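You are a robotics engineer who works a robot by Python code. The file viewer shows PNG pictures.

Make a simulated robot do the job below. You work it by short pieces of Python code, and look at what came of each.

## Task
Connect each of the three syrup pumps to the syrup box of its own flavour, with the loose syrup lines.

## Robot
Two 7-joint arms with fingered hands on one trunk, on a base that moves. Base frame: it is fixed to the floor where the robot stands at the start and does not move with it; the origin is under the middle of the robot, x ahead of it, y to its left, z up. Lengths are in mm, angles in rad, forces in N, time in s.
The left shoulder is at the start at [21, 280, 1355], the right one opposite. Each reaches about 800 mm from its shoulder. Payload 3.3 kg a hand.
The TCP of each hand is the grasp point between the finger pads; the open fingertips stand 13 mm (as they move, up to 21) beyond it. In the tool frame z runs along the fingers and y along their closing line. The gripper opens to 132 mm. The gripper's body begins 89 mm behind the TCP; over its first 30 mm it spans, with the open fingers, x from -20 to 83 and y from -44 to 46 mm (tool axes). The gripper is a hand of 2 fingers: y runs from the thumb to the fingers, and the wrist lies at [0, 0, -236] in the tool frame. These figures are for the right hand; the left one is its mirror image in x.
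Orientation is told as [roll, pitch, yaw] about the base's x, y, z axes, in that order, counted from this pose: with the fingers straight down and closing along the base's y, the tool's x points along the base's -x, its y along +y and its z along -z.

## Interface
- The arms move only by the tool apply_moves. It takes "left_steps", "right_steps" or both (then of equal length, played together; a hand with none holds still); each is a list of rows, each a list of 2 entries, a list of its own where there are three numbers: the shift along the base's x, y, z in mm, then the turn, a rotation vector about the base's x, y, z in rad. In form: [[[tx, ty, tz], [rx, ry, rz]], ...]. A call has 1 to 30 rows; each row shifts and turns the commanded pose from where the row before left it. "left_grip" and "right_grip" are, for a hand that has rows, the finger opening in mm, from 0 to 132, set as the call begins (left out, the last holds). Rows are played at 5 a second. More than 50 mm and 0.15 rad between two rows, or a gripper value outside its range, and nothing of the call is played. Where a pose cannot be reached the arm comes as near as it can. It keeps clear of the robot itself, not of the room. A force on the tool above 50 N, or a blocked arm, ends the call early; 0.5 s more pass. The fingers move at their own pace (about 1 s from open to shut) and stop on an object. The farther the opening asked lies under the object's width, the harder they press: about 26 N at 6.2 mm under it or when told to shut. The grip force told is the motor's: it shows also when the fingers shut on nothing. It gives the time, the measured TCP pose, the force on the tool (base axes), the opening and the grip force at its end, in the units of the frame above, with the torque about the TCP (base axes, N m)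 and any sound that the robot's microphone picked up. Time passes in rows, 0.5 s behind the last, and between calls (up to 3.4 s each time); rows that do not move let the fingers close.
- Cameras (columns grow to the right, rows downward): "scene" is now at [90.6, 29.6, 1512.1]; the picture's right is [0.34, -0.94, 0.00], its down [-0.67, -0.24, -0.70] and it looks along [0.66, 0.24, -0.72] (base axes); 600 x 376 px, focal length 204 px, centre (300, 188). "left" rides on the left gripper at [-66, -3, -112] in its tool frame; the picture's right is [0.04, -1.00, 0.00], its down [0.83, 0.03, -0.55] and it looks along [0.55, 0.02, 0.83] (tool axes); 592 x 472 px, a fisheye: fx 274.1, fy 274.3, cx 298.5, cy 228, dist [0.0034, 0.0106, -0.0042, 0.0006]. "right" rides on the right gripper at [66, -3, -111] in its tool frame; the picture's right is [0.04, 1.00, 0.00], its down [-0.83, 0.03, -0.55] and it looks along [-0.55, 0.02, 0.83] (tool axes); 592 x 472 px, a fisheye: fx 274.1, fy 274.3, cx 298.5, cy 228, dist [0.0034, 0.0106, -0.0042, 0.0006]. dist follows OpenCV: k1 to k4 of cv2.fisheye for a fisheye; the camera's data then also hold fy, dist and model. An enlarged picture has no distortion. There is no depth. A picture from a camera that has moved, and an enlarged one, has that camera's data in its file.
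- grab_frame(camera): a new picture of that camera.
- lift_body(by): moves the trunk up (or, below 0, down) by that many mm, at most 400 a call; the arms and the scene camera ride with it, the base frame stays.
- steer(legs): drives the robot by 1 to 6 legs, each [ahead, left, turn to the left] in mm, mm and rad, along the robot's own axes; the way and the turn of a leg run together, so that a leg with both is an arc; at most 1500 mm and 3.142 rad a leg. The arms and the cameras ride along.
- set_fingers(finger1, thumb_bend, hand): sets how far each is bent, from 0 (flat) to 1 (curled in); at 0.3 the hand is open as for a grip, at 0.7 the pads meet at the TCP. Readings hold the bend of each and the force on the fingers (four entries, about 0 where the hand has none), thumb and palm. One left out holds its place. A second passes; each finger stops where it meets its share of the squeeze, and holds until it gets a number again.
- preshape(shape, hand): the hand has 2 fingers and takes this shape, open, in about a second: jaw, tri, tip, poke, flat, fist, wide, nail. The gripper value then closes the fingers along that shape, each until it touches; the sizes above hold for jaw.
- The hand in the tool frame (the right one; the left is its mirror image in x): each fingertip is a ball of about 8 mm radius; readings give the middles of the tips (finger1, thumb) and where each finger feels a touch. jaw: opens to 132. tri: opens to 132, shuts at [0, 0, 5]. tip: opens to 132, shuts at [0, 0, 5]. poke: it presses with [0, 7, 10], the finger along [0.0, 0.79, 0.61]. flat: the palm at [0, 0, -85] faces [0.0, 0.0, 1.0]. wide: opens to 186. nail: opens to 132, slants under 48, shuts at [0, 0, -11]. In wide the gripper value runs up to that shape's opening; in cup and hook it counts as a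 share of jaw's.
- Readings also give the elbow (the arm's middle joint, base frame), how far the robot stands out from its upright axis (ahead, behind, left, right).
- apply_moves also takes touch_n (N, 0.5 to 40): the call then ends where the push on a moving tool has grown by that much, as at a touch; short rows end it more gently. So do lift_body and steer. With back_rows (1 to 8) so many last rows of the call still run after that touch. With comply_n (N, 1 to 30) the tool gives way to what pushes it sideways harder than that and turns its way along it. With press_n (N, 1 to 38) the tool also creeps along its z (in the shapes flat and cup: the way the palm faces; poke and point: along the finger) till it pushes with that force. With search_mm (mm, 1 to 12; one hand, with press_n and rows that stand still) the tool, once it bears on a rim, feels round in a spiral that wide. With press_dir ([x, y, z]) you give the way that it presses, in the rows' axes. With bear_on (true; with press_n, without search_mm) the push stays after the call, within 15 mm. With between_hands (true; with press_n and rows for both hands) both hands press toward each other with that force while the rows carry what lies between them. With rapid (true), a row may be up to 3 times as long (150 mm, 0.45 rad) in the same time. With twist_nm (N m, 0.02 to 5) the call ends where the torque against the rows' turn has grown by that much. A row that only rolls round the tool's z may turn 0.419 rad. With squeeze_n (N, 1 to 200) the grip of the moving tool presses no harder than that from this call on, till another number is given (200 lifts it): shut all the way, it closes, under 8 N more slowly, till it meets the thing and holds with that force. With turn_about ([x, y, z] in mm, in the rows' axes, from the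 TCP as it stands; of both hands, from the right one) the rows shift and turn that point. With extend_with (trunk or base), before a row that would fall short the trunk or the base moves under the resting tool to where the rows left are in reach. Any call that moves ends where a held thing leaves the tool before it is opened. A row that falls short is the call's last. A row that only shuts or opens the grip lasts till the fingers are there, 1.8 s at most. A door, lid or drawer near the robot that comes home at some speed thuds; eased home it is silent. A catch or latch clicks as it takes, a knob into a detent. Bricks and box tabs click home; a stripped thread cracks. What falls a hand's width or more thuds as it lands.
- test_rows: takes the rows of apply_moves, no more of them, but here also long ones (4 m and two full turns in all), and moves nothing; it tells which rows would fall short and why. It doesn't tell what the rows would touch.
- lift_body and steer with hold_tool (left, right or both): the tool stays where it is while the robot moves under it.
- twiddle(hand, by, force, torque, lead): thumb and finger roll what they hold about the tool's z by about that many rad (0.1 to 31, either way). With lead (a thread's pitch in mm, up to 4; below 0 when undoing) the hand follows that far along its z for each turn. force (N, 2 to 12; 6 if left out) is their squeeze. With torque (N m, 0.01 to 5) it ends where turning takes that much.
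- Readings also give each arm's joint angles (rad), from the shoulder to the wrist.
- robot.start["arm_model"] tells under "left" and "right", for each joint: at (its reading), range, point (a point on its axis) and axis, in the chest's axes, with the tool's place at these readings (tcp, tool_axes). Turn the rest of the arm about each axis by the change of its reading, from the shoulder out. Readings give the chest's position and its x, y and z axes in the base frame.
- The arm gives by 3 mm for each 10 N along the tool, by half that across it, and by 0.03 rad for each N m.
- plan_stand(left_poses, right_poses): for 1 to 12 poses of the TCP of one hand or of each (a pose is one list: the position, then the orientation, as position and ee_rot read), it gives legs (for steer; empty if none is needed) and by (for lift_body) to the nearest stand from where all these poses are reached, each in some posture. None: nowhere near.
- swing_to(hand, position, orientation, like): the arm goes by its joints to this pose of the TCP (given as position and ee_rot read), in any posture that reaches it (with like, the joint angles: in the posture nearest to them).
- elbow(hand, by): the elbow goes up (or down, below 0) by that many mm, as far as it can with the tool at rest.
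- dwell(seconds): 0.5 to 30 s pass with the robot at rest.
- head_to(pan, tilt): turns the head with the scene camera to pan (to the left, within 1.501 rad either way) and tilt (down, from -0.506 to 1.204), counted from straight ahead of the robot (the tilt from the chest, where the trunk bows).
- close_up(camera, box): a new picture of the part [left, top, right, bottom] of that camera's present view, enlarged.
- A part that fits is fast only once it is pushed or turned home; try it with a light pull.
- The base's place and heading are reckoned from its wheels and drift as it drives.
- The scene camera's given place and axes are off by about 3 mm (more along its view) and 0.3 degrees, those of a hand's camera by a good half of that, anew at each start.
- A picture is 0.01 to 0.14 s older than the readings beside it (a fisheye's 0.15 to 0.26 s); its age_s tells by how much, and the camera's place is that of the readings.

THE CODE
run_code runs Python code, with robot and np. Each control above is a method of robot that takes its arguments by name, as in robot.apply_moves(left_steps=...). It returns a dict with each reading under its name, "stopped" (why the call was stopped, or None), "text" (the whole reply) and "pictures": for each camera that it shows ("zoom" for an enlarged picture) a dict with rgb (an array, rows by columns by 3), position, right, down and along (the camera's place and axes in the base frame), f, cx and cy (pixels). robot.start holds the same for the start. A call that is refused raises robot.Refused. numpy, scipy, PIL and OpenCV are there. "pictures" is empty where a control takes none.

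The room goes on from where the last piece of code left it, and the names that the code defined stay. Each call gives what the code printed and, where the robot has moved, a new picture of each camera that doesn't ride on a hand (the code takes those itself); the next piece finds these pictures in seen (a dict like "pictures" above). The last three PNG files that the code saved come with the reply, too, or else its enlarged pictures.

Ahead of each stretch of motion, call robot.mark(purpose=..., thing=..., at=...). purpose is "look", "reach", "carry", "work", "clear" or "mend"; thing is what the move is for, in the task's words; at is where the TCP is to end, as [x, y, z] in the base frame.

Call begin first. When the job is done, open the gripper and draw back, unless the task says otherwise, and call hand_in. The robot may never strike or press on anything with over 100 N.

Request:
begin()

```text
The code runs in /workdir/runs/start0.
time: 0.0
left_position: [239.1, 332.6, 1347.7]
left_ee_rot: [-0.002, 0.001, 0.001]
left_contact_force: [0.5, -0.1, -0.2]
left_wrist_torque: [0.0, 0.02, 0.01]
left_width: 132.0
left_gripper_force: 0.1
left_shape: jaw
left_bend: [0.3, 0.3]
left_finger forces: [0.0, 0.0, 0.0, 0.0, 0.0, 0.1]
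left_fingertips: [[0.1, 74.6, 5.2], [-0.6, -74.7, 4.5]]
left_joint angles: [0.049, 2.559, 0.63, 2.079, -1.356, 1.129, -2.169]
left_elbow: [32.4, 426.7, 1608.0]
right_position: [283.5, -1.6, 1229.8]
right_ee_rot: [-0.002, 0.002, 0.0]
right_contact_force: [-0.3, 0.0, 0.7]
right_wrist_torque: [0.04, 0.01, 0.01]
right_width: 131.7
right_gripper_force: 0.0
right_shape: jaw
right_bend: [0.3, 0.3]
right_finger forces: [0.0, 0.1, 0.0, 0.1, 0.0, 0.0]
right_fingertips: [[-0.4, 73.9, 4.7], [-0.3, -74.1, 5.3]]
right_joint angles: [2.34, -0.129, -1.698, 1.66, -1.241, 0.731, 1.864]
right_elbow: [225.7, -213.4, 1549.8]
trunk travel left (down, up): [-636.0, 125.0]
robot x, y, heading: [-1.8, 0.7, 0.001]
stands out: [331.0, 280.0, 502.0, 336.0]
chest position: [4.1, 1.1, 1354.4]
chest axes: [[1.0, 0.0, -0.005], [0.0, 1.0, -0.0016], [0.005, 0.0016, 1.0]]
head pan, tilt: [0.344, 0.794]
at 0 s; pictures: scene
```

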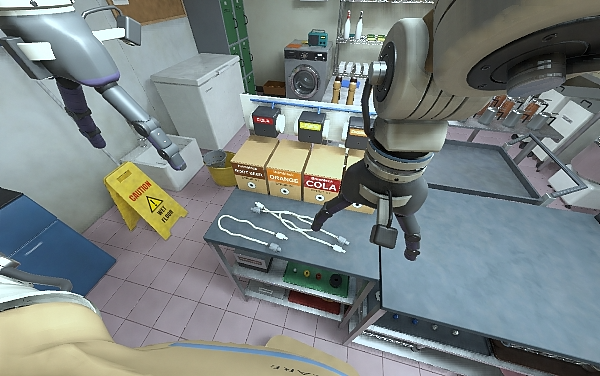

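```python
import numpy as np, cv2
from PIL import Image
print(robot.start.keys())
for k,v in robot.start.items():
    if k not in('pictures','text'): print(k, v)
def save(p,name):
    Image.fromarray(p['rgb']).save(name)
z1=robot.close_up(camera='scene',box=[200,80,400,280])
p=z1['pictures']['zoom']; print({k:(v if k!='rgb' else v.shape) for k,v in p.items()}); save(p,'a.png')
z2=robot.close_up(camera='scene',box=[240,90,380,180])
save(z2['pictures']['zoom'],'b.png')
z3=robot.close_up(camera='scene',box=[205,180,365,275])
save(z3['pictures']['zoom'],'c.png')
```

```text
dict_keys(['stopped', 'text', 'time', 'left_position', 'left_ee_rot', 'left_contact_force', 'left_wrist_torque', 'left_width', 'left_gripper_force', 'left_shape', 'left_bend', 'left_finger forces', 'left_fingertips', 'left_joint angles', 'left_elbow', 'right_position', 'right_ee_rot', 'right_contact_force', 'right_wrist_torque', 'right_width', 'right_gripper_force', 'right_shape', 'right_bend', 'right_finger forces', 'right_fingertips', 'right_joint angles', 'right_elbow', 'trunk travel left (down, up)', 'robot x, y, heading', 'stands out', 'chest position', 'chest axes', 'head pan, tilt', 'pictures', 'arm_model'])
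stopped None
time 0.0
left_position [239.1, 332.6, 1347.7]
left_ee_rot [-0.002, 0.001, 0.001]
left_contact_force [0.5, -0.1, -0.2]
left_wrist_torque [0.0, 0.02, 0.01]
left_width 132.0
left_gripper_force 0.1
left_shape jaw
left_bend [0.3, 0.3]
left_finger forces [0.0, 0.0, 0.0, 0.0, 0.0, 0.1]
left_fingertips [[0.1, 74.6, 5.2], [-0.6, -74.7, 4.5]]
left_joint angles [0.049, 2.559, 0.63, 2.079, -1.356, 1.129, -2.169]
left_elbow [32.4, 426.7, 1608.0]
right_position [283.5, -1.6, 1229.8]
right_ee_rot [-0.002, 0.002, 0.0]
right_contact_force [-0.3, 0.0, 0.7]
right_wrist_torque [0.04, 0.01, 0.01]
right_width 131.7
right_gripper_force 0.0
right_shape jaw
right_bend [0.3, 0.3]
right_finger forces [0.0, 0.1, 0.0, 0.1, 0.0, 0.0]
right_fingertips [[-0.4, 73.9, 4.7], [-0.3, -74.1, 5.3]]
right_joint angles [2.34, -0.129, -1.698, 1.66, -1.241, 0.731, 1.864]
right_elbow [225.7, -213.4, 1549.8]
trunk travel left (down, up) [-636.0, 125.0]
robot x, y, heading [-1.8, 0.7, 0.001]
stands out [331.0, 280.0, 502.0, 336.0]
chest position [4.1, 1.1, 1354.4]
chest axes [[1.0, 0.0, -0.005], [0.0, 1.0, -0.0016], [0.005, 0.0016, 1.0]]
head pan, tilt [0.344, 0.794]
arm_model {'left': {'at': [0.04939, 2.55865, 0.63024, 2.07869, -1.3563, 1.12836, -2.16997], 'range': [[-1.15192, 2.96706], [-0.40143, 2.56563], [-2.56563, 2.56563], [0.03491, 2.51327], [-1.46608, 1.46608], [-2.00713, 2.00713], [-3.00197, 3.00197]], 'point': [[16.8, 212.1, 1.3], [16.8, 278.1, 1.4], [13.0, 326.1, 74.3], [26.6, 424.1, 254.7], [177.2, 292.8, 263.2], [230.3, 329.0, 233.4], [230.7, 329.1, 178.4]], 'axis': [[0.0, -1.0, -0.0016], [0.9987, -0.0001, 0.0518], [0.0432, -0.5492, -0.8346], [0.6116, 0.6751, -0.4126], [-0.3464, -0.2404, -0.9068], [-0.5648, 0.8252, -0.003], [-0.0076, -0.0016, 1.0]], 'slides': [False, False, False, False, False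, False, False], 'tcp': [232.1, 329.3, -3.0], 'tool_axes': [[-1.0, -0.001, -0.0076], [-0.001, 1.0, 0.0016], [0.0076, 0.0016, -1.0]]}, 'right': {'at': [2.33979, -0.12915, -1.69873, 1.65963, -1.2418, 0.73164, 1.86401], 'range': [[-1.15192, 2.96706], [-0.40143, 2.56563], [-2.56563, 2.56563], [0.03491, 2.51327], [-1.46608, 1.46608], [-2.00713, 2.00713], [-3.00197, 3.00197]], 'point': [[16.8, -216.3, 0.6], [16.8, -282.3, 0.5], [78.9, -271.2, 60.9], [223.8, -217.3, 196.8], [230.8, -19.4, 168.4], [276.4, -5.7, 116.0], [276.8, -5.6, 61.0]], 'axis': [[0.0, -1.0, -0.0016], [0.6971, 0.0011, -0.717], [0.711, 0.1277, 0.6915], [-0.7032, 0.1254, 0.6999], [0.708, 0.2145, 0.6729], [-0.2894, 0.9572, -0.0006], [0.0063, 0.0012, -1.0]], 'slides': [False, False, False, False, False, False, False], 'tcp': [277.9, -5.4, -120.3], 'tool_axes': [[-1.0, -0.0004, -0.0063], [-0.0004, 1.0, 0.0012], [0.0063, 0.0012, -1.0]]}}
{'position': array([  90.6,   29.6, 1512.1]), 'right': array([ 3.375e-01, -9.413e-01,  7.000e-04]), 'down': array([-0.6732, -0.2419, -0.6988]), 'along': array([ 0.6579,  0.2354, -0.7153]), 'f': 384.2, 'cx': 300.0, 'cy': 203.0, 'age_s': 0.015, 'rgb': (376, 600, 3)}
at 0 s; pictures: a.png, b.png, c.png
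```

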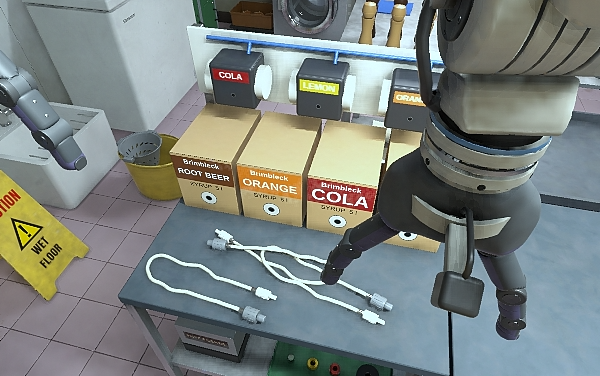

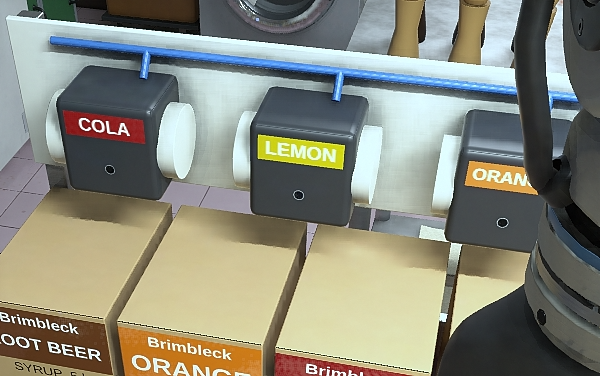

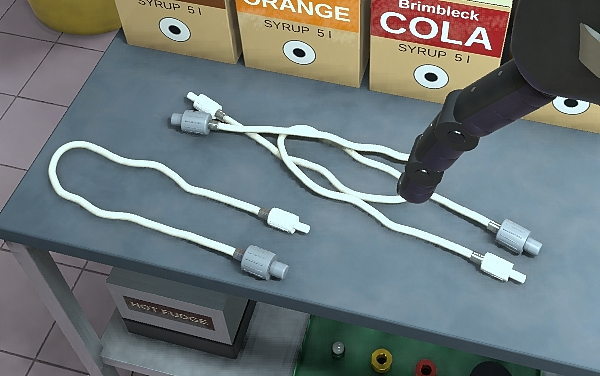

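```python
pl=robot.grab_frame(camera='left')['pictures']['left']; save(pl,'a.png')
pr=robot.grab_frame(camera='right')['pictures']['right']; save(pr,'b.png')
for p in (pl,pr): print({k:(v if k!='rgb' else v.shape) for k,v in p.items()})
S0=robot.start['pictures']['scene']
print({k:(v if k!='rgb' else v.shape) for k,v in S0.items()})
Z0=[z1,z2,z3]
```

```text
{'position': array([ 305. ,  330.6, 1459.3]), 'right': array([-0.0393, -0.9992,  0.0012]), 'down': array([-0.8328,  0.0334,  0.5527]), 'along': array([-0.5523,  0.0207, -0.8334]), 'f': 274.1, 'cx': 298.5, 'cy': 228.0, 'fy': 274.3, 'dist': array([ 0.0034,  0.0106, -0.0042,  0.0006]), 'model': 'fisheye', 'age_s': 0.191, 'rgb': (472, 592, 3)}
{'position': array([ 218. ,   -3.9, 1341.9]), 'right': array([-0.0418,  0.9991, -0.0019]), 'down': array([0.8331, 0.036 , 0.5519]), 'along': array([ 0.5514,  0.0214, -0.8339]), 'f': 274.1, 'cx': 298.5, 'cy': 228.0, 'fy': 274.3, 'dist': array([ 0.0034,  0.0106, -0.0042,  0.0006]), 'model': 'fisheye', 'age_s': 0.217, 'rgb': (472, 592, 3)}
{'position': array([  90.6,   29.6, 1512.1]), 'right': array([ 3.375e-01, -9.413e-01,  7.000e-04]), 'down': array([-0.6732, -0.2419, -0.6988]), 'along': array([ 0.6579,  0.2354, -0.7153]), 'f': 204.4, 'cx': 300.0, 'cy': 188.0, 'age_s': 0.015, 'rgb': (376, 600, 3)}
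at 0 s; pictures: a.png, b.png
```

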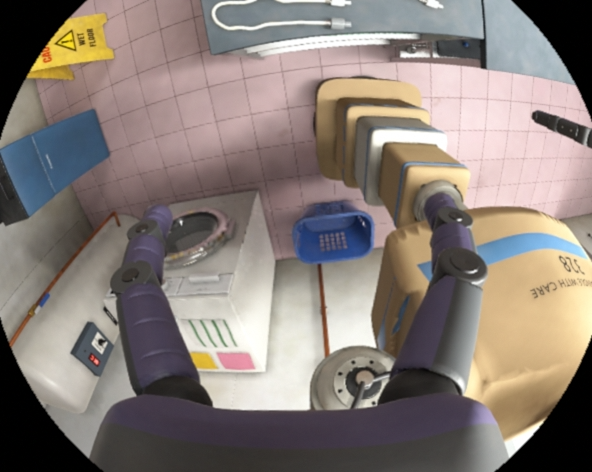

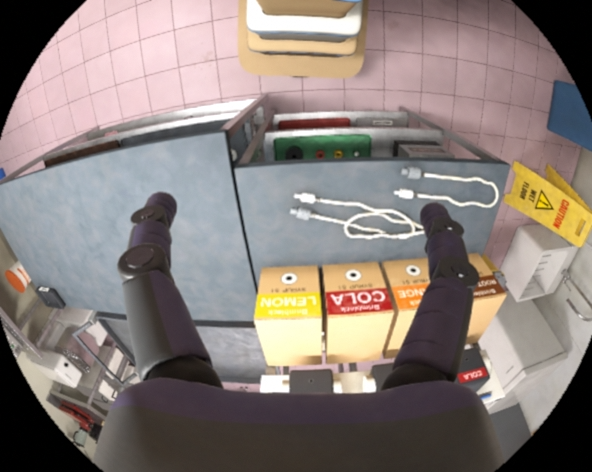

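```python
R1=robot.close_up(camera='right',box=[280,150,440,270])['pictures']['zoom']; save(R1,'a.png')
R2=robot.close_up(camera='right',box=[380,140,520,240])['pictures']['zoom']; save(R2,'b.png')
R3=robot.close_up(camera='right',box=[240,240,520,420])['pictures']['zoom']; save(R3,'c.png')
for p in (R1,R2,R3): print({k:(v if k!='rgb' else v.shape) for k,v in p.items()})
```

```text
{'position': array([ 218. ,   -3.9, 1341.9]), 'right': array([-0.0418,  0.9991, -0.0019]), 'down': array([0.8331, 0.036 , 0.5519]), 'along': array([ 0.5514,  0.0214, -0.8339]), 'f': 905.6, 'cx': 62.9, 'cy': 364.8, 'age_s': 0.217, 'rgb': (592, 592, 3)}
{'position': array([ 218. ,   -3.9, 1341.9]), 'right': array([-0.0418,  0.9991, -0.0019]), 'down': array([0.8331, 0.036 , 0.5519]), 'along': array([ 0.5514,  0.0214, -0.8339]), 'f': 758.3, 'cx': -232.7, 'cy': 438.3, 'age_s': 0.217, 'rgb': (592, 592, 3)}
{'position': array([ 218. ,   -3.9, 1341.9]), 'right': array([-0.0418,  0.9991, -0.0019]), 'down': array([0.8331, 0.036 , 0.5519]), 'along': array([ 0.5514,  0.0214, -0.8339]), 'f': 370.6, 'cx': 96.2, 'cy': 73.0, 'age_s': 0.217, 'rgb': (592, 592, 3)}
at 0 s; pictures: a.png, b.png, c.png
```

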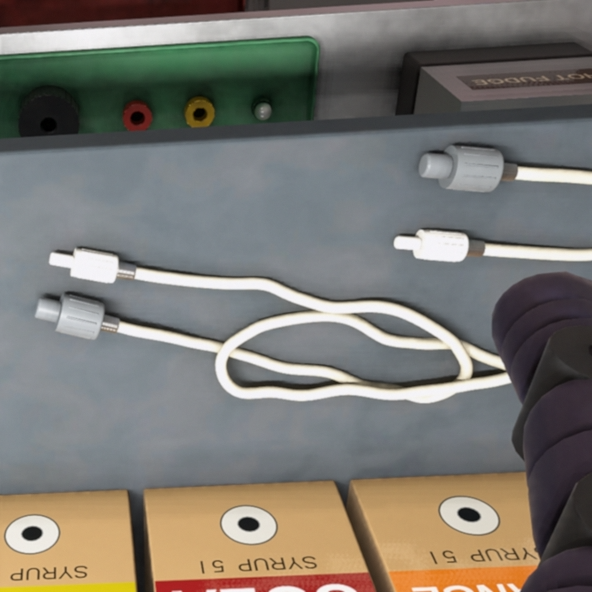

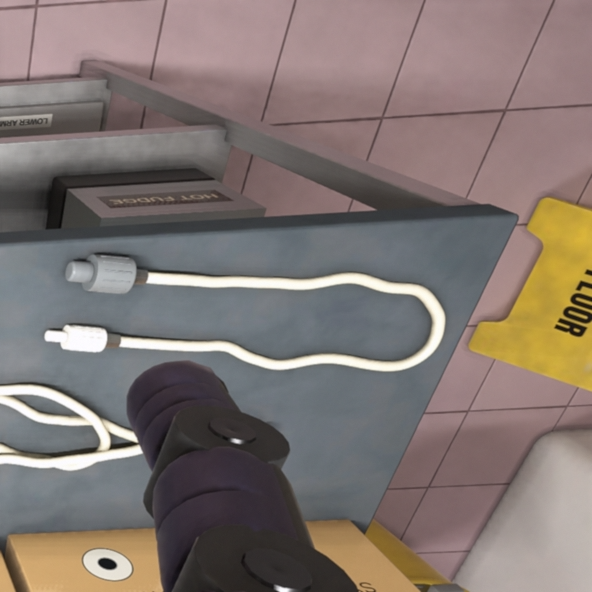

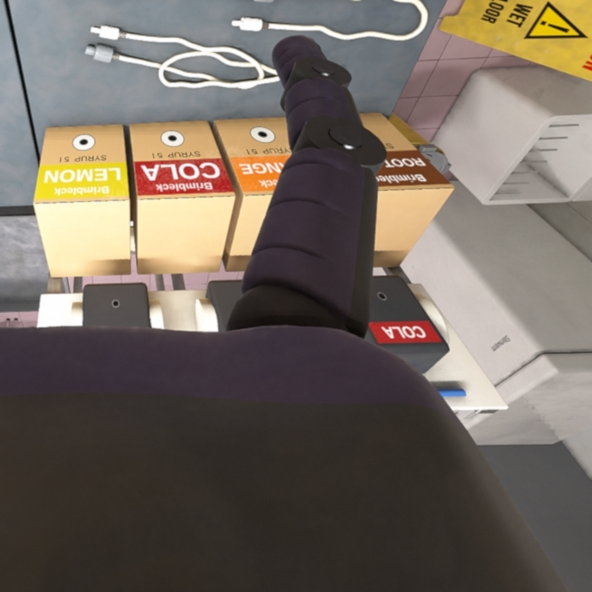

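```python
def zoom(cam,box,name=None):
    p=robot.close_up(camera=cam,box=box)['pictures']['zoom']
    if name: save(p,name)
    return p
A1=zoom('scene',[245,192,325,242],'a.png')
A2=zoom('scene',[258,222,358,268],'b.png')
A3=zoom('right',[335,185,435,255],'c.png')
for p in (A1,A2,A3): print({k:(v if k!='rgb' else v.shape) for k,v in p.items()})
```

```text
{'position': array([  90.6,   29.6, 1512.1]), 'right': array([ 3.375e-01, -9.413e-01,  7.000e-04]), 'down': array([-0.6732, -0.2419, -0.6988]), 'along': array([ 0.6579,  0.2354, -0.7153]), 'f': 1532.7, 'cx': 412.5, 'cy': -29.5, 'age_s': 0.015, 'rgb': (376, 600, 3)}
{'position': array([  90.6,   29.6, 1512.1]), 'right': array([ 3.375e-01, -9.413e-01,  7.000e-04]), 'down': array([-0.6732, -0.2419, -0.6988]), 'along': array([ 0.6579,  0.2354, -0.7153]), 'f': 1226.1, 'cx': 252.0, 'cy': -154.0, 'age_s': 0.015, 'rgb': (376, 600, 3)}
{'position': array([ 218. ,   -3.9, 1341.9]), 'right': array([-0.0418,  0.9991, -0.0019]), 'down': array([0.8331, 0.036 , 0.5519]), 'along': array([ 0.5514,  0.0214, -0.8339]), 'f': 1432.1, 'cx': -192.1, 'cy': 342.3, 'age_s': 0.217, 'rgb': (592, 592, 3)}
at 0 s; pictures: a.png, b.png, c.png
```

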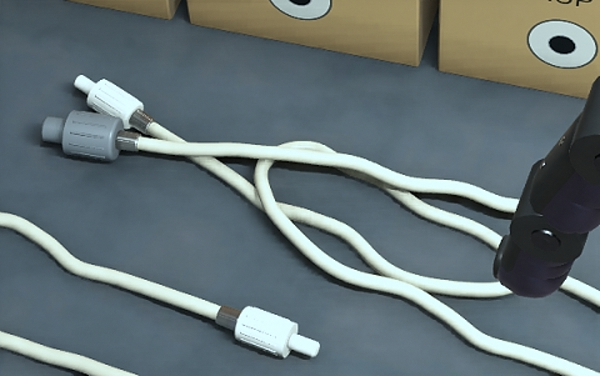

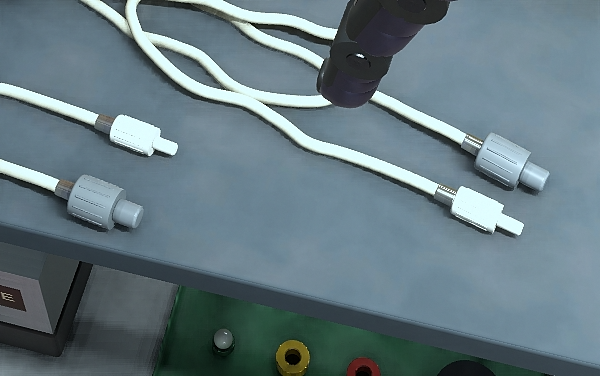

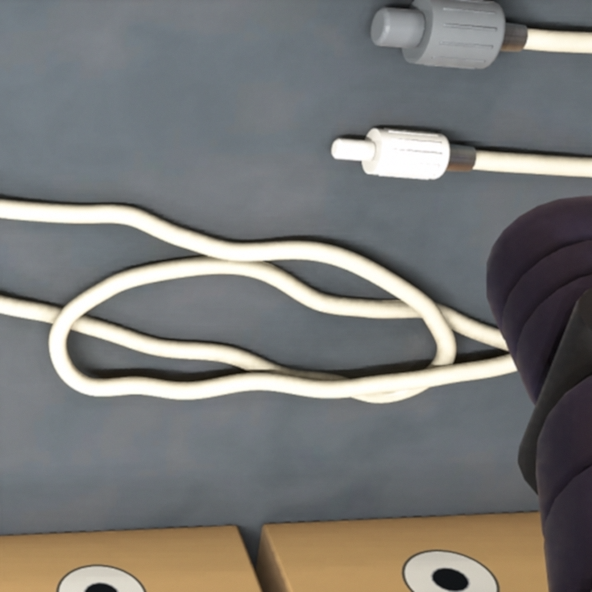

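```python
def ray(p,u,v):
    if p.get('model')=='fisheye':
        K=np.array([[p['f'],0,p['cx']],[0,p['fy'],p['cy']],[0,0,1.]])
        xy=cv2.fisheye.undistortPoints(np.array([[[u,v]]],float),K,np.array(p['dist'],float))[0,0]
        x,y=xy
    else:
        x=(u-p['cx'])/p['f']; y=(v-p['cy'])/p.get('fy',p['f'])
    d=x*np.array(p['right'])+y*np.array(p['down'])+np.array(p['along'])
    return np.array(p['position'],float), d/np.linalg.norm(d)
def tri(*obs):
    A=np.zeros((3,3));b=np.zeros(3);rs=[]
    for p,u,v in obs:
        o,d=ray(p,u,v);M=np.eye(3)-np.outer(d,d);A+=M;b+=M@o;rs.append((o,M))
    X=np.linalg.solve(A,b)
    return X,[round(float(np.linalg.norm(M@(X-o))),1) for o,M in rs]
def onz(p,u,v,z):
    o,d=ray(p,u,v);return o+d*(z-o[2])/d[2]
def onplane(p,u,v,P,n):
    o,d=ray(p,u,v);return o+d*((np.array(P)-o)@n)/(d@n)
def proj(p,X):
    X=np.array(X,float)-p['position']
    c=np.array([X@p['right'],X@p['down'],X@p['along']])
    if p.get('model')=='fisheye':
        r=np.hypot(c[0],c[1]);th=np.arctan2(r,c[2]);k=p['dist']
        td=th*(1+k[0]*th**2+k[1]*th**4+k[2]*th**6+k[3]*th**8)
        return np.array([p['cx']+p['f']*td*c[0]/r,p['cy']+p['fy']*td*c[1]/r])
    return np.array([p['cx']+p['f']*c[0]/c[2],p['cy']+p['f']*c[1]/c[2]])
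np.set_printoptions(precision=1,suppress=True)
Za,Zb,Zc=[z['pictures']['zoom'] for z in Z0]
print('cola spout',tri((Zc,431,76.5),(R1,248.5,524)))
print('orange spout',tri((Zc,300,52),(R1,469,515)))
print('lemon spout',tri((Zc,571,103),(R1,32,533.5)))
print('A white body',tri((A2,135,135),(R1,441,245)))
print('A gray body',tri((A2,96,201),(R1,474,169)))
print('B white body',tri((A2,477,210),(R1,95,265)))
print('B gray body',tri((A2,502,161),(R1,80,316)))
print('cola port',tri((Zb,110,169.5),(R3,382,296)))
print('orange port',tri((Zb,502.5,222.5),(R3,116,303)))
print('table corner',tri((Za,119,296),(R2,518,215)))
```

```text
cola spout (array([641.6, 139.5, 887.4]), [1.0, 1.0])
orange spout (array([633.4, 291.2, 880.2]), [1.0, 1.0])
lemon spout (array([613.1,  -6.9, 933.5]), [0.5, 0.5])
A white body (array([451.9, 236.7, 835.8]), [2.3, 2.3])
A gray body (array([400.1, 239.3, 841.8]), [2.7, 2.7])
B white body (array([474.7,  24.4, 835.4]), [2.8, 2.8])
B gray body (array([503.1,  16.8, 850.2]), [2.6, 2.6])
cola port (array([ 745.3,  416.9, 1081.5]), [0.4, 0.4])
orange port (array([ 768.8,   45.1, 1088.6]), [1.3, 1.3])
table corner (array([353.5, 512.9, 824.4]), [1.8, 1.8])
at 0 s; pictures: none, as the robot has not moved
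```

```python
L1=zoom('left',[290,0,370,50],'a.png')
L2=zoom('left',[190,0,290,70],'b.png')
L3=zoom('left',[400,0,500,80],'c.png')
for p in (L1,L2,L3): print({k:(v if k!='rgb' else v.shape) for k,v in p.items()})
```

```text
{'position': array([ 305. ,  330.6, 1459.3]), 'right': array([-0., -1.,  0.]), 'down': array([-0.8,  0. ,  0.6]), 'along': array([-0.6,  0. , -0.8]), 'f': 1511.2, 'cx': 61.0, 'cy': 1712.9, 'age_s': 0.191, 'rgb': (592, 592, 3)}
{'position': array([ 305. ,  330.6, 1459.3]), 'right': array([-0., -1.,  0.]), 'down': array([-0.8,  0. ,  0.6]), 'along': array([-0.6,  0. , -0.8]), 'f': 1134.1, 'cx': 631.3, 'cy': 1326.2, 'age_s': 0.191, 'rgb': (592, 592, 3)}
{'position': array([ 305. ,  330.6, 1459.3]), 'right': array([-0., -1.,  0.]), 'down': array([-0.8,  0. ,  0.6]), 'along': array([-0.6,  0. , -0.8]), 'f': 693.6, 'cx': -299.9, 'cy': 1018.3, 'age_s': 0.191, 'rgb': (592, 592, 3)}
at 0 s; pictures: a.png, b.png, c.png
```

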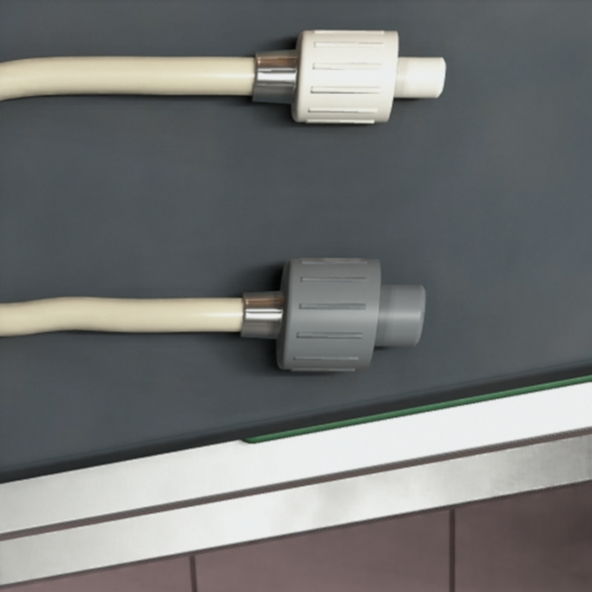

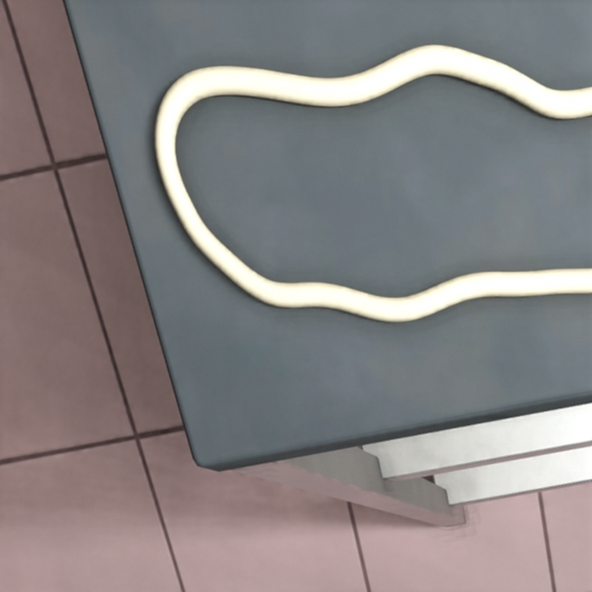

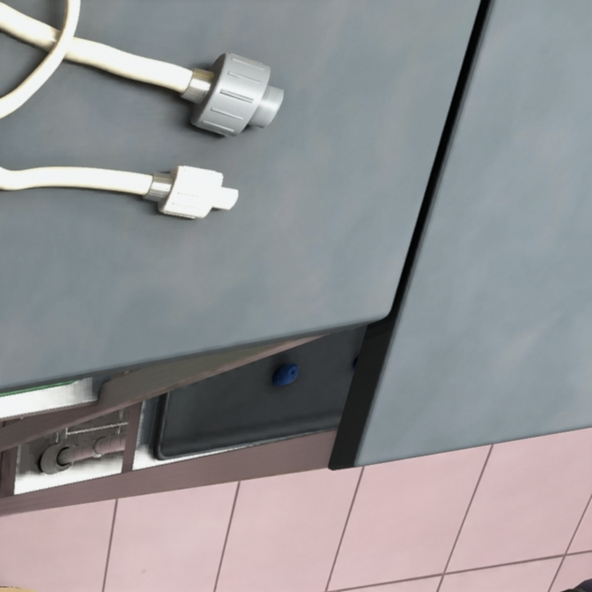

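```python
np.set_printoptions(precision=1,suppress=True)
print('A white body',tri((A2,135,135),(R1,441,245),(L1,346,77)))
print('A white tip',tri((A2,175,149),(R1,397,242),(L1,443,77)))
print('A white ferrule end',tri((A2,98,122),(R1,484,249),(L1,255,76)))
print('A gray body',tri((A2,96,201),(R1,474,169),(L1,329,315)))
print('A gray tip',tri((A2,137,216),(R1,425,165),(L1,424,316)))
print('A gray ferrule end',tri((A2,58,187),(R1,516,173),(L1,243,314)))
print('B white body',tri((A2,477,210),(R1,95,265),(L3,191,192)))
print('B white tip',tri((A2,521,229),(R1,51,259),(L3,236,199)))
print('B white fe',tri((A2,438,192),(R1,134,271),(L3,148,185)))
print('B gray body',tri((A2,502,161),(R1,80,316),(L3,231,95)))
print('B gray tip',tri((A2,544,179),(R1,40,308),(L3,277,108)))
print('B gray fe',tri((A2,466,142),(R1,117,325),(L3,188,82)))
print('table corner',tri((Za,119,296),(R2,518,215),(L2,200,467)))
for q in [(L1,L1)]: pass
print('pairs A white', tri((A2,135,135),(L1,346,77)), tri((R1,441,245),(L1,346,77)))
print('pairs B white', tri((A2,477,210),(L3,191,192)), tri((R1,95,265),(L3,191,192)))
```

```text
A white body (array([456.1, 240.2, 827.2]), [2.4, 2.4, 0.4])
A white tip (array([454.9, 212.1, 828.1]), [2.2, 2.3, 0.4])
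A white ferrule end (array([457. , 266.8, 828. ]), [3.2, 2.9, 0.4])
A gray body (array([403.5, 242.9, 833.2]), [2.9, 2.8, 0.5])
A gray tip (array([402.1, 214.1, 834.3]), [1.9, 2.2, 0.3])
A gray ferrule end (array([405.2, 269.2, 831.6]), [3.0, 3.0, 0.6])
B white body (array([478.2,  24.4, 829.7]), [3.0, 2.6, 0.8])
B white tip (array([474. ,  -3.2, 831.5]), [2.9, 2.6, 0.6])
B white fe (array([483.3,  49.7, 826.3]), [2.8, 2.5, 0.5])
B gray body (array([513.7,  16.8, 833.8]), [3.1, 2.4, 1.2])
B gray tip (array([506.6,  -9.4, 838.3]), [2.7, 2.3, 0.9])
B gray fe (array([521. ,  41.3, 830.7]), [3.2, 2.8, 0.7])
table corner (array([355.4, 521.8, 815.1]), [2.9, 2.4, 2.9])
pairs A white (array([457.1, 239.9, 821.8]), [0.2, 0.2]) (array([456. , 240.7, 830.4]), [0.8, 0.8])
pairs B white (array([479.3,  22.2, 824.5]), [1.2, 1.2]) (array([477.8,  26.1, 834.3]), [0.1, 0.1])
at 0 s; pictures: none, as the robot has not moved
```

```python
B1=zoom('scene',[228,150,308,205],'a.png')
B2=zoom('scene',[290,160,370,215],'b.png')
B3=zoom('right',[250,250,420,330],'c.png')
ZT=816
print('table front edge',[onz(L2,200,467,ZT),onz(L2,590,390,ZT),onz(L3,0,382,ZT),onz(L3,390,314,ZT)])
print('table left edge',[onz(L2,67,0,ZT)], 'right', onz(L3,478,0,ZT))
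```

```text
table front edge [array([353.1, 523.4, 816. ]), array([373.1, 345.3, 816. ]), array([398.5, 118.4, 816. ]), array([ 422.4, -134.3,  816. ])]
table left edge [array([496.7, 538.7, 816. ])] right [ 550.1 -119.1  816. ]
at 0 s; pictures: a.png, b.png, c.png
```

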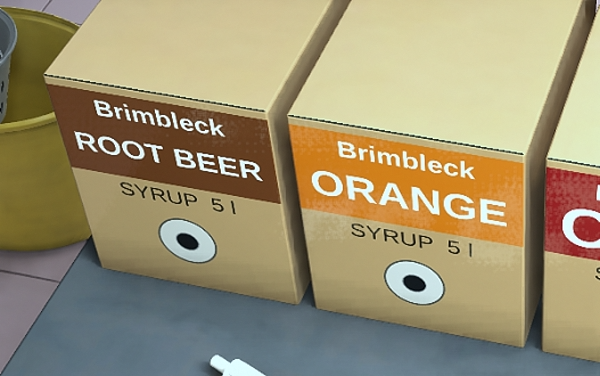

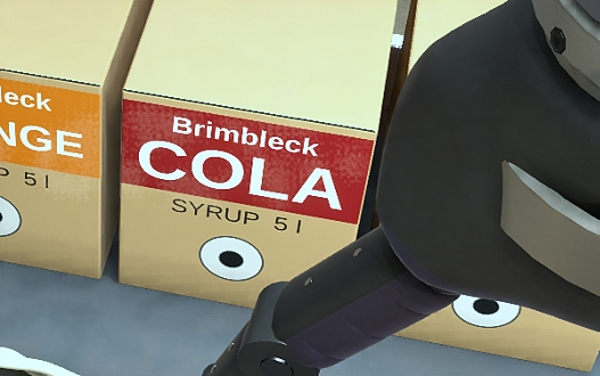

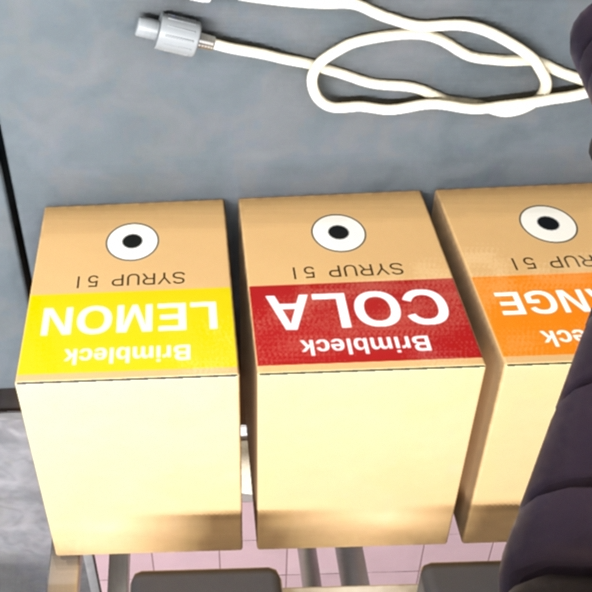

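```python
for nm,pts in dict(root=[(B1,103,267),(B1,299,304)],orange=[(B1,316,307),(B1,524,347)],cola=[(B2,118,283),(B3,239,199),(B3,420,191)],lemon=[(B3,45,207),(B3,223,200),(B2,590,372)],orangeR=[(B3,436,190)]).items():
    print(nm,[onz(p,u,v,ZT) for p,u,v in pts])
ang=np.arctan2(422.4-353.1,523.4+134.3);print('table ang',ang)
n=np.array([np.cos(ang),np.sin(ang),0]); t=np.array([-np.sin(ang),np.cos(ang),0])
P=onz(B1,524,347,ZT)
for nm,pts in dict(root=[(B1,187.5,241)],orange=[(B1,414,282.5),(B3,548,223)],cola=[(B2,231,259),(B3,338,232.5)],lemon=[(B3,132,241),(B2,485,306)],top=[(B1,288,114),(B1,524,154),(B3,257,374),(B3,485,364)]).items():
    print(nm,[onplane(p,u,v,P,n) for p,u,v in pts])
def plen(pts): pts=np.array(pts);return np.linalg.norm(np.diff(pts,axis=0),axis=1).sum()
LA=[onz(R2,u,v,821) for u,v in [(148,277),(220,282),(300,284),(345,277),(385,287),(415,291),(435,310),(438,335),(420,357),(390,366),(330,359),(300,364),(260,361),(225,346),(180,345),(120,342)]]
print('A',plen(LA),np.array(LA))
LB=[onz(R1,u,v,822) for u,v in [(134,272),(210,283),(265,284),(300,300),(330,307),(380,306),(430,324),(462,352),(465,372),(445,392),(420,397),(380,383),(330,374),(290,369),(220,347),(117,326)]]
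print('B',plen(LB),np.array(LB))
LC=[onz(A1,u,v,824) for u,v in [(138,145),(230,150),(300,155),(360,165),(410,184),(460,188),(515,205)]]+[onz(R1,u,v,824) for u,v in [(240,393),(222,365),(240,337),(300,317),(345,318)]]+[onz(A1,u,v,822) for u,v in [(370,255),(335,225),(270,208),(215,170),(150,125)]]
print('C',plen(LC),np.array(LC))
print('C gray',onz(A1,93,136,833),onz(A1,45,130,833),onz(A1,136,144,833))
print('C white',onz(A1,116,103,828),onz(A1,78,82,828),onz(A1,150,125,828))
```

```text
root [array([626.9, 527.5, 816. ]), array([641.3, 384.3, 816. ])]
orange [array([642.7, 372.3, 816. ]), array([656.7, 228.5, 816. ])]
cola [array([657. , 216.2, 816. ]), array([677.3,  76.6, 816. ]), array([662.6, 220.2, 816. ])]
lemon [array([692.6, -79.7, 816. ]), array([678.9,  63.8, 816. ]), array([687.4, -82.3, 816. ])]
orangeR [array([661. , 232.7, 816. ])]
table ang 0.10497982834514273
root [array([632.7, 456.2, 860. ])]
orange [array([649. , 301. , 859.3]), array([649. , 301.5, 863.9])]
cola [array([665.5, 144.9, 857.9]), array([665.3, 146.7, 864. ])]
lemon [array([681.6,  -8. , 863.2]), array([681.8, -10.5, 856.8])]
top [array([641.7, 370.7, 985.5]), array([656.6, 229. , 984.2]), array([672.8,  75.1, 987.9]), array([657.8, 217.7, 987.1])]
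A 506.6678202499096 [[411.2 278.  821. ]
 [412.8 331.2 821. ]
 [411.8 389.7 821. ]
 [405.2 419.8 821. ]
 [411.4 452.3 821. ]
 [413.5 475.6 821. ]
 [427.5 498.  821. ]
 [447.3 510.9 821. ]
 [466.1 507.  821. ]
 [474.7 487.9 821. ]
 [470.7 438.8 821. ]
 [476.  417.7 821. ]
 [474.7 385.8 821. ]
 [463.2 354.1 821. ]
 [463.9 319.6 821. ]
 [463.3 273.3 821. ]]
B 518.6363969705993 [[488.1  52.2 822. ]
 [494.  102.2 822. ]
 [493.2 138.  822. ]
 [504.1 162.9 822. ]
 [508.5 183.7 822. ]
 [506.3 216.4 822. ]
 [518.6 253.  822. ]
 [539.6 280.7 822. ]
 [555.8 287.4 822. ]
 [573.1 278.3 822. ]
 [578.1 261.9 822. ]
 [567.5 230.9 822. ]
 [561.4 194.6 822. ]
 [558.5 166.2 822. ]
 [542.7 115.5 822. ]
 [529.1  44.3 822. ]]
C 520.516455881039 [[541.4 355.4 824. ]
 [555.7 305.1 824. ]
 [565.8 266.6 824. ]
 [570.7 232.4 824. ]
 [567.8 201.7 824. ]
 [574.6 174.8 824. ]
 [573.9 143.  824. ]
 [578.8 134.2 824. ]
 [555.9 118.4 824. ]
 [533.  127.3 824. ]
 [515.8 164.7 824. ]
 [515.2 194.6 824. ]
 [518.2 206.5 822. ]
 [529.8 231.2 822. ]
 [528.1 268.8 822. ]
 [541.4 307.9 822. ]
 [558.  356.5 822. ]]
C gray [532.7 377.8 833. ] [527.4 405.2 833. ] [535.7 352.5 833. ]
C white [561.8 379.3 828. ] [568.5 407.4 828. ] [553.9 353.6 828. ]
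at 0 s; pictures: none, as the robot has not moved
```

```python
from scipy.spatial.transform import Rotation as Rot
from scipy.optimize import least_squares
R0=np.diag([-1.,1,-1])
def R_of(rpy): return Rot.from_euler('xyz',rpy).as_matrix()@R0
def rpy_of(R): return Rot.from_matrix(R@R0.T).as_euler('xyz')
for z in (0,100,200,300): print('base front',z,onz(pr,300,76,z),onz(pr,243,72,z),onz(pr,362,72,z), onz(pl,360,77,z))
AM=robot.start['arm_model']
def fk(h,q,allp=False):
    m=AM[h];R=np.eye(3);p=np.zeros(3);pts=[]
    for i in range(7):
        a=np.array(m['axis'][i]);a=a/np.linalg.norm(a);c=np.array(m['point'][i])
        pts.append(R@c+p)
        Ri=Rot.from_rotvec(a*(q[i]-m['at'][i])).as_matrix()
        p=R@(c-Ri@c)+p;R=R@Ri
    T=R@np.array(m['tcp'])+p;RR=R@np.array(m['tool_axes']).T
    return (T,RR,pts) if allp else (T,RR)
for h in('left','right'): print(fk(h,AM[h]['at'])[0], np.array(fk(h,np.zeros(7),True)[2]),fk(h,np.zeros(7)))
th=np.radians(45)
for hand in ('left','right'):
  for nm,pos,yaw in [('Agray',[403,243,835],-np.pi/2),('Bgray',[514,17,835],-np.pi/2-.27),('Cgray',[533,378,835],np.pi/2+.15),('cola',[650,145,862],ang),('lemon',[668,-10,862],ang),('orange',[635,300,862],ang),('pcola',[740,420,1080],ang),('porange',[775,50,1080],ang)]:
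    for flip in (0,1):
        R=R_of([0,-th,yaw])
        if flip: R=R@np.diag([-1.,-1,1])
        r=robot.plan_stand(**{hand+'_poses':[list(pos)+list(map(float,rpy_of(R)))]})
        print(hand,nm,flip,{k:v for k,v in r.items() if k in('legs','by')} if r else None)
print(r)
```

```text
base front 0 [260.1   2.1   0. ] [ 242.3 -265.6    0. ] [215.9 291.6   0. ] [252.4  15.5   0. ]
base front 100 [256.9   1.7 100. ] [ 240.5 -246.1  100. ] [216.1 269.6 100. ] [256.   37.1 100. ]
base front 200 [253.8   1.2 200. ] [ 238.6 -226.6  200. ] [216.2 247.5 200. ] [259.6  58.7 200. ]
base front 300 [250.7   0.8 300. ] [ 236.8 -207.1  300. ] [216.4 225.5 300. ] [263.2  80.3 300. ]
[232.1 329.3  -3. ] [[  16.8  212.1    1.3]
 [  16.8  278.1    1.4]
 [  17.   278.2  -86. ]
 [  45.8  278.5 -289.7]
 [  18.   278.8 -487.7]
 [  18.1  279.  -558.6]
 [  18.2  279.  -613.6]] (array([  18.5,  279.3, -795. ]), array([[ 0.,  1.,  0.],
       [ 1., -0.,  0.],
       [ 0.,  0., -1.]]))
[ 277.9   -5.4 -120.3] [[  16.8 -216.3    0.6]
 [  16.8 -282.3    0.5]
 [  17.  -282.2  -86.8]
 [  45.8 -281.9 -290.7]
 [  18.  -281.6 -488.8]
 [  18.2 -281.4 -559.6]
 [  18.3 -281.3 -614.6]] (array([  18.7, -281. , -795.9]), array([[ 0.,  1.,  0.],
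       [ 1., -0.,  0.],
       [ 0.,  0., -1.]]))
left Agray 0 {'legs': [], 'by': -200.0}
left Agray 1 {'legs': [], 'by': -200.0}
left Bgray 0 {'legs': [[75.0, 0.0, 0.0]], 'by': -400.0}
left Bgray 1 {'legs': [[75.0, 0.0, 0.0]], 'by': -400.0}
left Cgray 0 {'legs': [[0.0, 0.0, -0.262]], 'by': -300.0}
left Cgray 1 {'legs': [[0.0, 0.0, -0.262]], 'by': -300.0}
left cola 0 {'legs': [[75.0, 0.0, 0.0]], 'by': -200.0}
left cola 1 {'legs': [[75.0, 0.0, 0.0]], 'by': -200.0}
left lemon 0 {'legs': [[0.0, 0.0, -0.524]], 'by': -200.0}
left lemon 1 {'legs': [[0.0, 0.0, -0.524]], 'by': -200.0}
left orange 0 {'legs': [[75.0, 0.0, 0.0]], 'by': -100.0}
left orange 1 {'legs': [[75.0, 0.0, 0.0]], 'by': -100.0}
left pcola 0 {'legs': [[75.0, 0.0, 0.0], [0.0, 0.0, -0.262]], 'by': 0.0}
left pcola 1 {'legs': [[75.0, 0.0, 0.0], [0.0, 0.0, -0.262]], 'by': 0.0}
left porange 0 {'legs': [[75.0, 0.0, 0.0], [0.0, 0.0, -0.524]], 'by': 0.0}
left porange 1 {'legs': [[75.0, 0.0, 0.0], [0.0, 0.0, -0.524]], 'by': 0.0}
right Agray 0 {'legs': [[0.0, 525.0, 0.0]], 'by': -200.0}
right Agray 1 {'legs': [[0.0, 300.0, 0.0], [0.0, 0.0, 0.524]], 'by': -200.0}
right Bgray 0 {'legs': [[0.0, 0.0, 1.047]], 'by': -200.0}
right Bgray 1 {'legs': [[75.0, 225.0, 0.0], [0.0, 0.0, 0.524]], 'by': -100.0}
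right Cgray 0 {'legs': [[75.0, 225.0, 0.0], [0.0, 0.0, 0.262]], 'by': -300.0}
right Cgray 1 {'legs': [[75.0, 225.0, 0.0], [0.0, 0.0, 0.262]], 'by': -300.0}
right cola 0 {'legs': [[75.0, 225.0, 0.0]], 'by': -200.0}
right cola 1 {'legs': [[75.0, 225.0, 0.0]], 'by': -200.0}
right lemon 0 {'legs': [[75.0, 75.0, 0.0]], 'by': -200.0}
right lemon 1 {'legs': [[75.0, 75.0, 0.0]], 'by': -200.0}
right orange 0 {'legs': [[75.0, 300.0, 0.0]], 'by': -300.0}
right orange 1 {'legs': [[75.0, 300.0, 0.0]], 'by': -300.0}
right pcola 0 {'legs': [[75.0, 375.0, 0.0], [0.0, 0.0, 0.524]], 'by': 0.0}
right pcola 1 {'legs': [[75.0, 375.0, 0.0], [0.0, 0.0, 0.524]], 'by': 0.0}
right porange 0 {'legs': [[75.0, 75.0, 0.0], [0.0, 0.0, 0.524]], 'by': 0.0}
right porange 1 {'legs': [[75.0, 75.0, 0.0], [0.0, 0.0, 0.524]], 'by': 0.0}
{'stopped': None, 'text': 'legs: [[75.0, 75.0, 0.0], [0.0, 0.0, 0.524]]\nby: 0.0', 'legs': [[75.0, 75.0, 0.0], [0.0, 0.0, 0.524]], 'by': 0.0, 'pictures': {}}
at 0 s; pictures: scene
```

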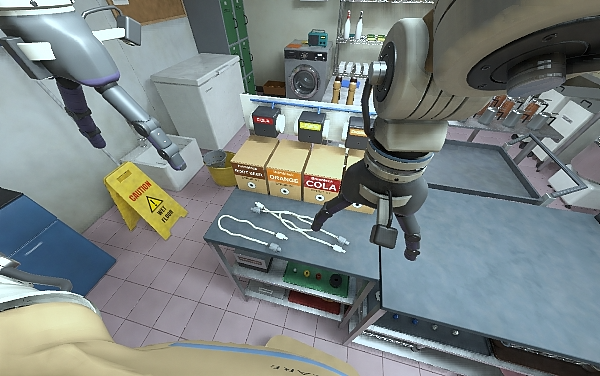

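```python
import time
def rotm(a,t_):
    K=np.array([[0,-a[2],a[1]],[a[2],0,-a[0]],[-a[1],a[0],0]]);return np.eye(3)+np.sin(t_)*K+(1-np.cos(t_))*K@K
MM={h:dict(ax=[np.array(a)/np.linalg.norm(a) for a in AM[h]['axis']],pt=[np.array(a) for a in AM[h]['point']],at=np.array(AM[h]['at']),tcp=np.array(AM[h]['tcp']),RT=np.array(AM[h]['tool_axes']).T,rg=np.array(AM[h]['range'])) for h in AM}
def fkj(h,q):
    m=MM[h];R=np.eye(3);p=np.zeros(3);P=[];A=[]
    for i in range(7):
        c=m['pt'][i];P.append(R@c+p);A.append(R@m['ax'][i])
        Ri=rotm(m['ax'][i],q[i]-m['at'][i]);p=R@(c-Ri@c)+p;R=R@Ri
    T=R@m['tcp']+p;P=np.array(P);A=np.array(A)
    J=np.vstack([np.cross(A,T-P).T,A.T*300])
    return T,R@m['RT'],P,J
def ik(h,T,R,q0,it=60):
    m=MM[h];q=np.array(q0,float);mid=m['rg'].mean(1);hw=(m['rg'][:,1]-m['rg'][:,0])/2
    for k in range(it):
        Tq,Rq,P,J=fkj(h,q)
        e=np.r_[T-Tq,300*Rot.from_matrix(R@Rq.T).as_rotvec()]
        Ji=J.T@np.linalg.inv(J@J.T+25*np.eye(6))
        x=(q-mid)/hw;g=-x**5/hw*0.15*(k<it-8)
        dq=Ji@e+(np.eye(7)-np.linalg.pinv(J)@J)@g
        dq*=min(1,0.4/max(1e-9,abs(dq).max()))
        q=np.clip(q+dq,m['rg'][:,0],m['rg'][:,1])
    Tq,Rq,P,J=fkj(h,q);err=np.linalg.norm(np.r_[T-Tq,300*Rot.from_matrix(R@Rq.T).as_rotvec()])
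    return q,err,min((q-m['rg'][:,0]).min(),(m['rg'][:,1]-q).min()),P[3]
def Rz(a): return rotm([0,0,1],a)
def Rtool(hand,yaw,tilt,roll=0,top=True):
    R=rotm([1,0,0],roll)@rotm([0,1,0],-tilt)@R0
    if (hand=='right')==top: R=R@np.diag([-1.,-1,1])
    return Rz(yaw)@R
# table frame
TF=Rz(ang)
tg=dict(Ag=([426,199,833],-1.57-ang-.05),Aw=([479,191,830],-1.57-ang-.04),Bg=([513,-37,833],-1.57-ang-.27),Bw=([478,-26,830],-1.57-ang-.17),Cg=([569,320,833],1.57-ang+.15),Cw=([598,318,830],1.57-ang-.27),
 so=([663,231,860],0),sc=([663,75,860],0),sl=([663,-81,860],0),pc=([771,336,1080],0),pl=([771,150,1080],0),po=([771,-35,1080],0))
np.set_printoptions(precision=2,suppress=True,linewidth=160)
seeds=[[.6,.5,0,1.3,0,0,0],[.6,.9,.8,1.3,-.8,.8,-1.5],[.6,.9,-.8,1.3,-.8,.8,1.5],[.6,.9,.8,1.3,.8,-.8,1.5],[.6,.9,-.8,1.3,.8,-.8,-1.5],[1,.9,-.8,1.3,-.8,.8,-1.5]]
t0=time.time()
for hand,names,C in [('left',['Ag','Aw','Bg','Bw','so','sc','pc','pl'],[115,120,1150]),('right',['Cg','Cw','so','sl','pl','po'],[115,220,1150])]:
  for nm in names:
    pos,yaw=tg[nm]
    for top in (True,False):
        best=None
        for s in seeds:
            r=ik(hand,np.array(pos)-C,Rtool(hand,yaw,np.radians(50),0,top),s,40)
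            if best is None or (r[1]>2,-r[2] if r[1]<=2 else r[1])<(best[1]>2,-best[2] if best[1]<=2 else best[1]): best=r
        print(hand,nm,top,best[0],round(best[1],1),round(best[2],2),(best[3]+C).round())
print(time.time()-t0)
```

```text
left Ag True [ 0.93  0.75 -1.11  1.88 -1.05  0.17  2.37] 0.0 0.41 [ 323.  579. 1024.]
left Ag False [ 1.33  0.81 -1.74  1.92 -0.61  0.27 -0.63] 0.0 0.59 [ 346.  589. 1095.]
left Aw True [ 1.04  0.64 -1.19  1.61 -1.06  0.26  2.28] 0.0 0.4 [ 353.  551. 1036.]
left Aw False [ 1.41  0.68 -1.83  1.68 -0.55  0.41 -0.63] 0.0 0.73 [ 372.  559. 1107.]
left Bg True [ 1.4  -0.32 -1.99  0.52 -0.55  0.9   2.51] 0.0 0.08 [ 394.  282. 1094.]
left Bg False [ 1.43 -0.28 -2.11  0.64 -0.32  0.89 -0.41] 0.0 0.12 [ 401.  295. 1099.]
left Bw True [ 1.17 -0.09 -1.29  0.95 -1.04  0.21  2.19] 0.0 0.31 [ 400.  345. 1048.]
left Bw False [ 1.4  -0.04 -1.84  1.13 -0.52  0.46 -0.49] 0.0 0.36 [ 416.  359. 1095.]
left so True [ 0.66  0.19 -0.96  1.69  0.41 -1.4   2.14] 0.0 0.59 [323. 429. 932.]
left so False [ 0.67  0.2  -0.96  1.69  0.28 -1.41 -0.88] 0.0 0.6 [326. 435. 935.]
left sc True [ 1.15 -0.21 -1.3   1.07 -0.77 -1.26 -2.67] 0.0 0.19 [ 390.  311. 1044.]
left sc False [ 0.86 -0.25 -1.2   1.15  0.45 -1.35 -0.8 ] 0.0 0.15 [348. 302. 980.]
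left pc True [ 2.01  0.35 -1.86  1.21 -1.03 -0.23 -2.28] 0.0 0.44 [ 390.  472. 1266.]
left pc False [ 1.23  0.03 -0.04  1.19 -1.08 -1.52 -0.45] 0.0 0.38 [ 415.  405. 1080.]
left pl True [ 1.39 -0.25 -0.54  0.85 -0.48 -1.4   2.63] 0.0 0.16 [ 411.  313. 1126.]
left pl False [ 1.53 -0.22 -0.65  0.69 -0.83 -1.25 -0.11] 0.0 0.18 [ 412.  316. 1164.]
right Cg True [ 1.21 -0.06 -1.22  0.72 -1.03  0.22  2.15] 0.0 0.34 [ 406.  -18. 1060.]
right Cg False [ 1.41  0.02 -1.84  0.97 -0.49  0.49 -0.44] 0.0 0.42 [ 418.  -40. 1096.]
right Cw True [ 0.92  0.01 -0.87  1.14 -0.92 -0.42  2.35] 0.0 0.41 [375. -44. 988.]
right Cw False [ 1.27  0.12 -1.61  1.24 -0.53 -0.09 -0.25] 0.0 0.52 [ 411.  -69. 1065.]
right so True [ 1.11 -0.11 -1.25  1.21 -0.83 -1.3  -2.66] 0.0 0.3 [ 393.   -5. 1032.]
right so False [ 0.84 -0.14 -1.19  1.28  0.48 -1.39 -0.85] 0.0 0.26 [351.   6. 969.]
right sl True [ 0.39  0.31 -0.04  1.84 -0.81 -1.22  2.53] 0.0 0.47 [ 263. -150.  904.]
right sl False [ 1.17  0.89 -1.37  1.84 -0.73 -0.86  0.46] 0.0 0.67 [ 322. -271. 1076.]
right pl True [ 1.83 -0.13 -1.41  0.65 -1.18 -0.53 -2.52] 0.0 0.27 [ 406.    3. 1230.]
right pl False [ 1.49 -0.13 -0.6   0.81 -0.98 -1.28 -0.04] 0.0 0.27 [ 419.   -8. 1152.]
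right po True [ 2.02  0.44 -1.87  1.25 -1.   -0.21 -2.34] 0.0 0.46 [ 383. -162. 1264.]
right po False [ 1.08 -0.02 -0.13  1.39  0.22 -1.6  -1.67] 0.0 0.38 [ 403.  -53. 1040.]
5.7709479331970215
at 0 s; pictures: none, as the robot has not moved
```

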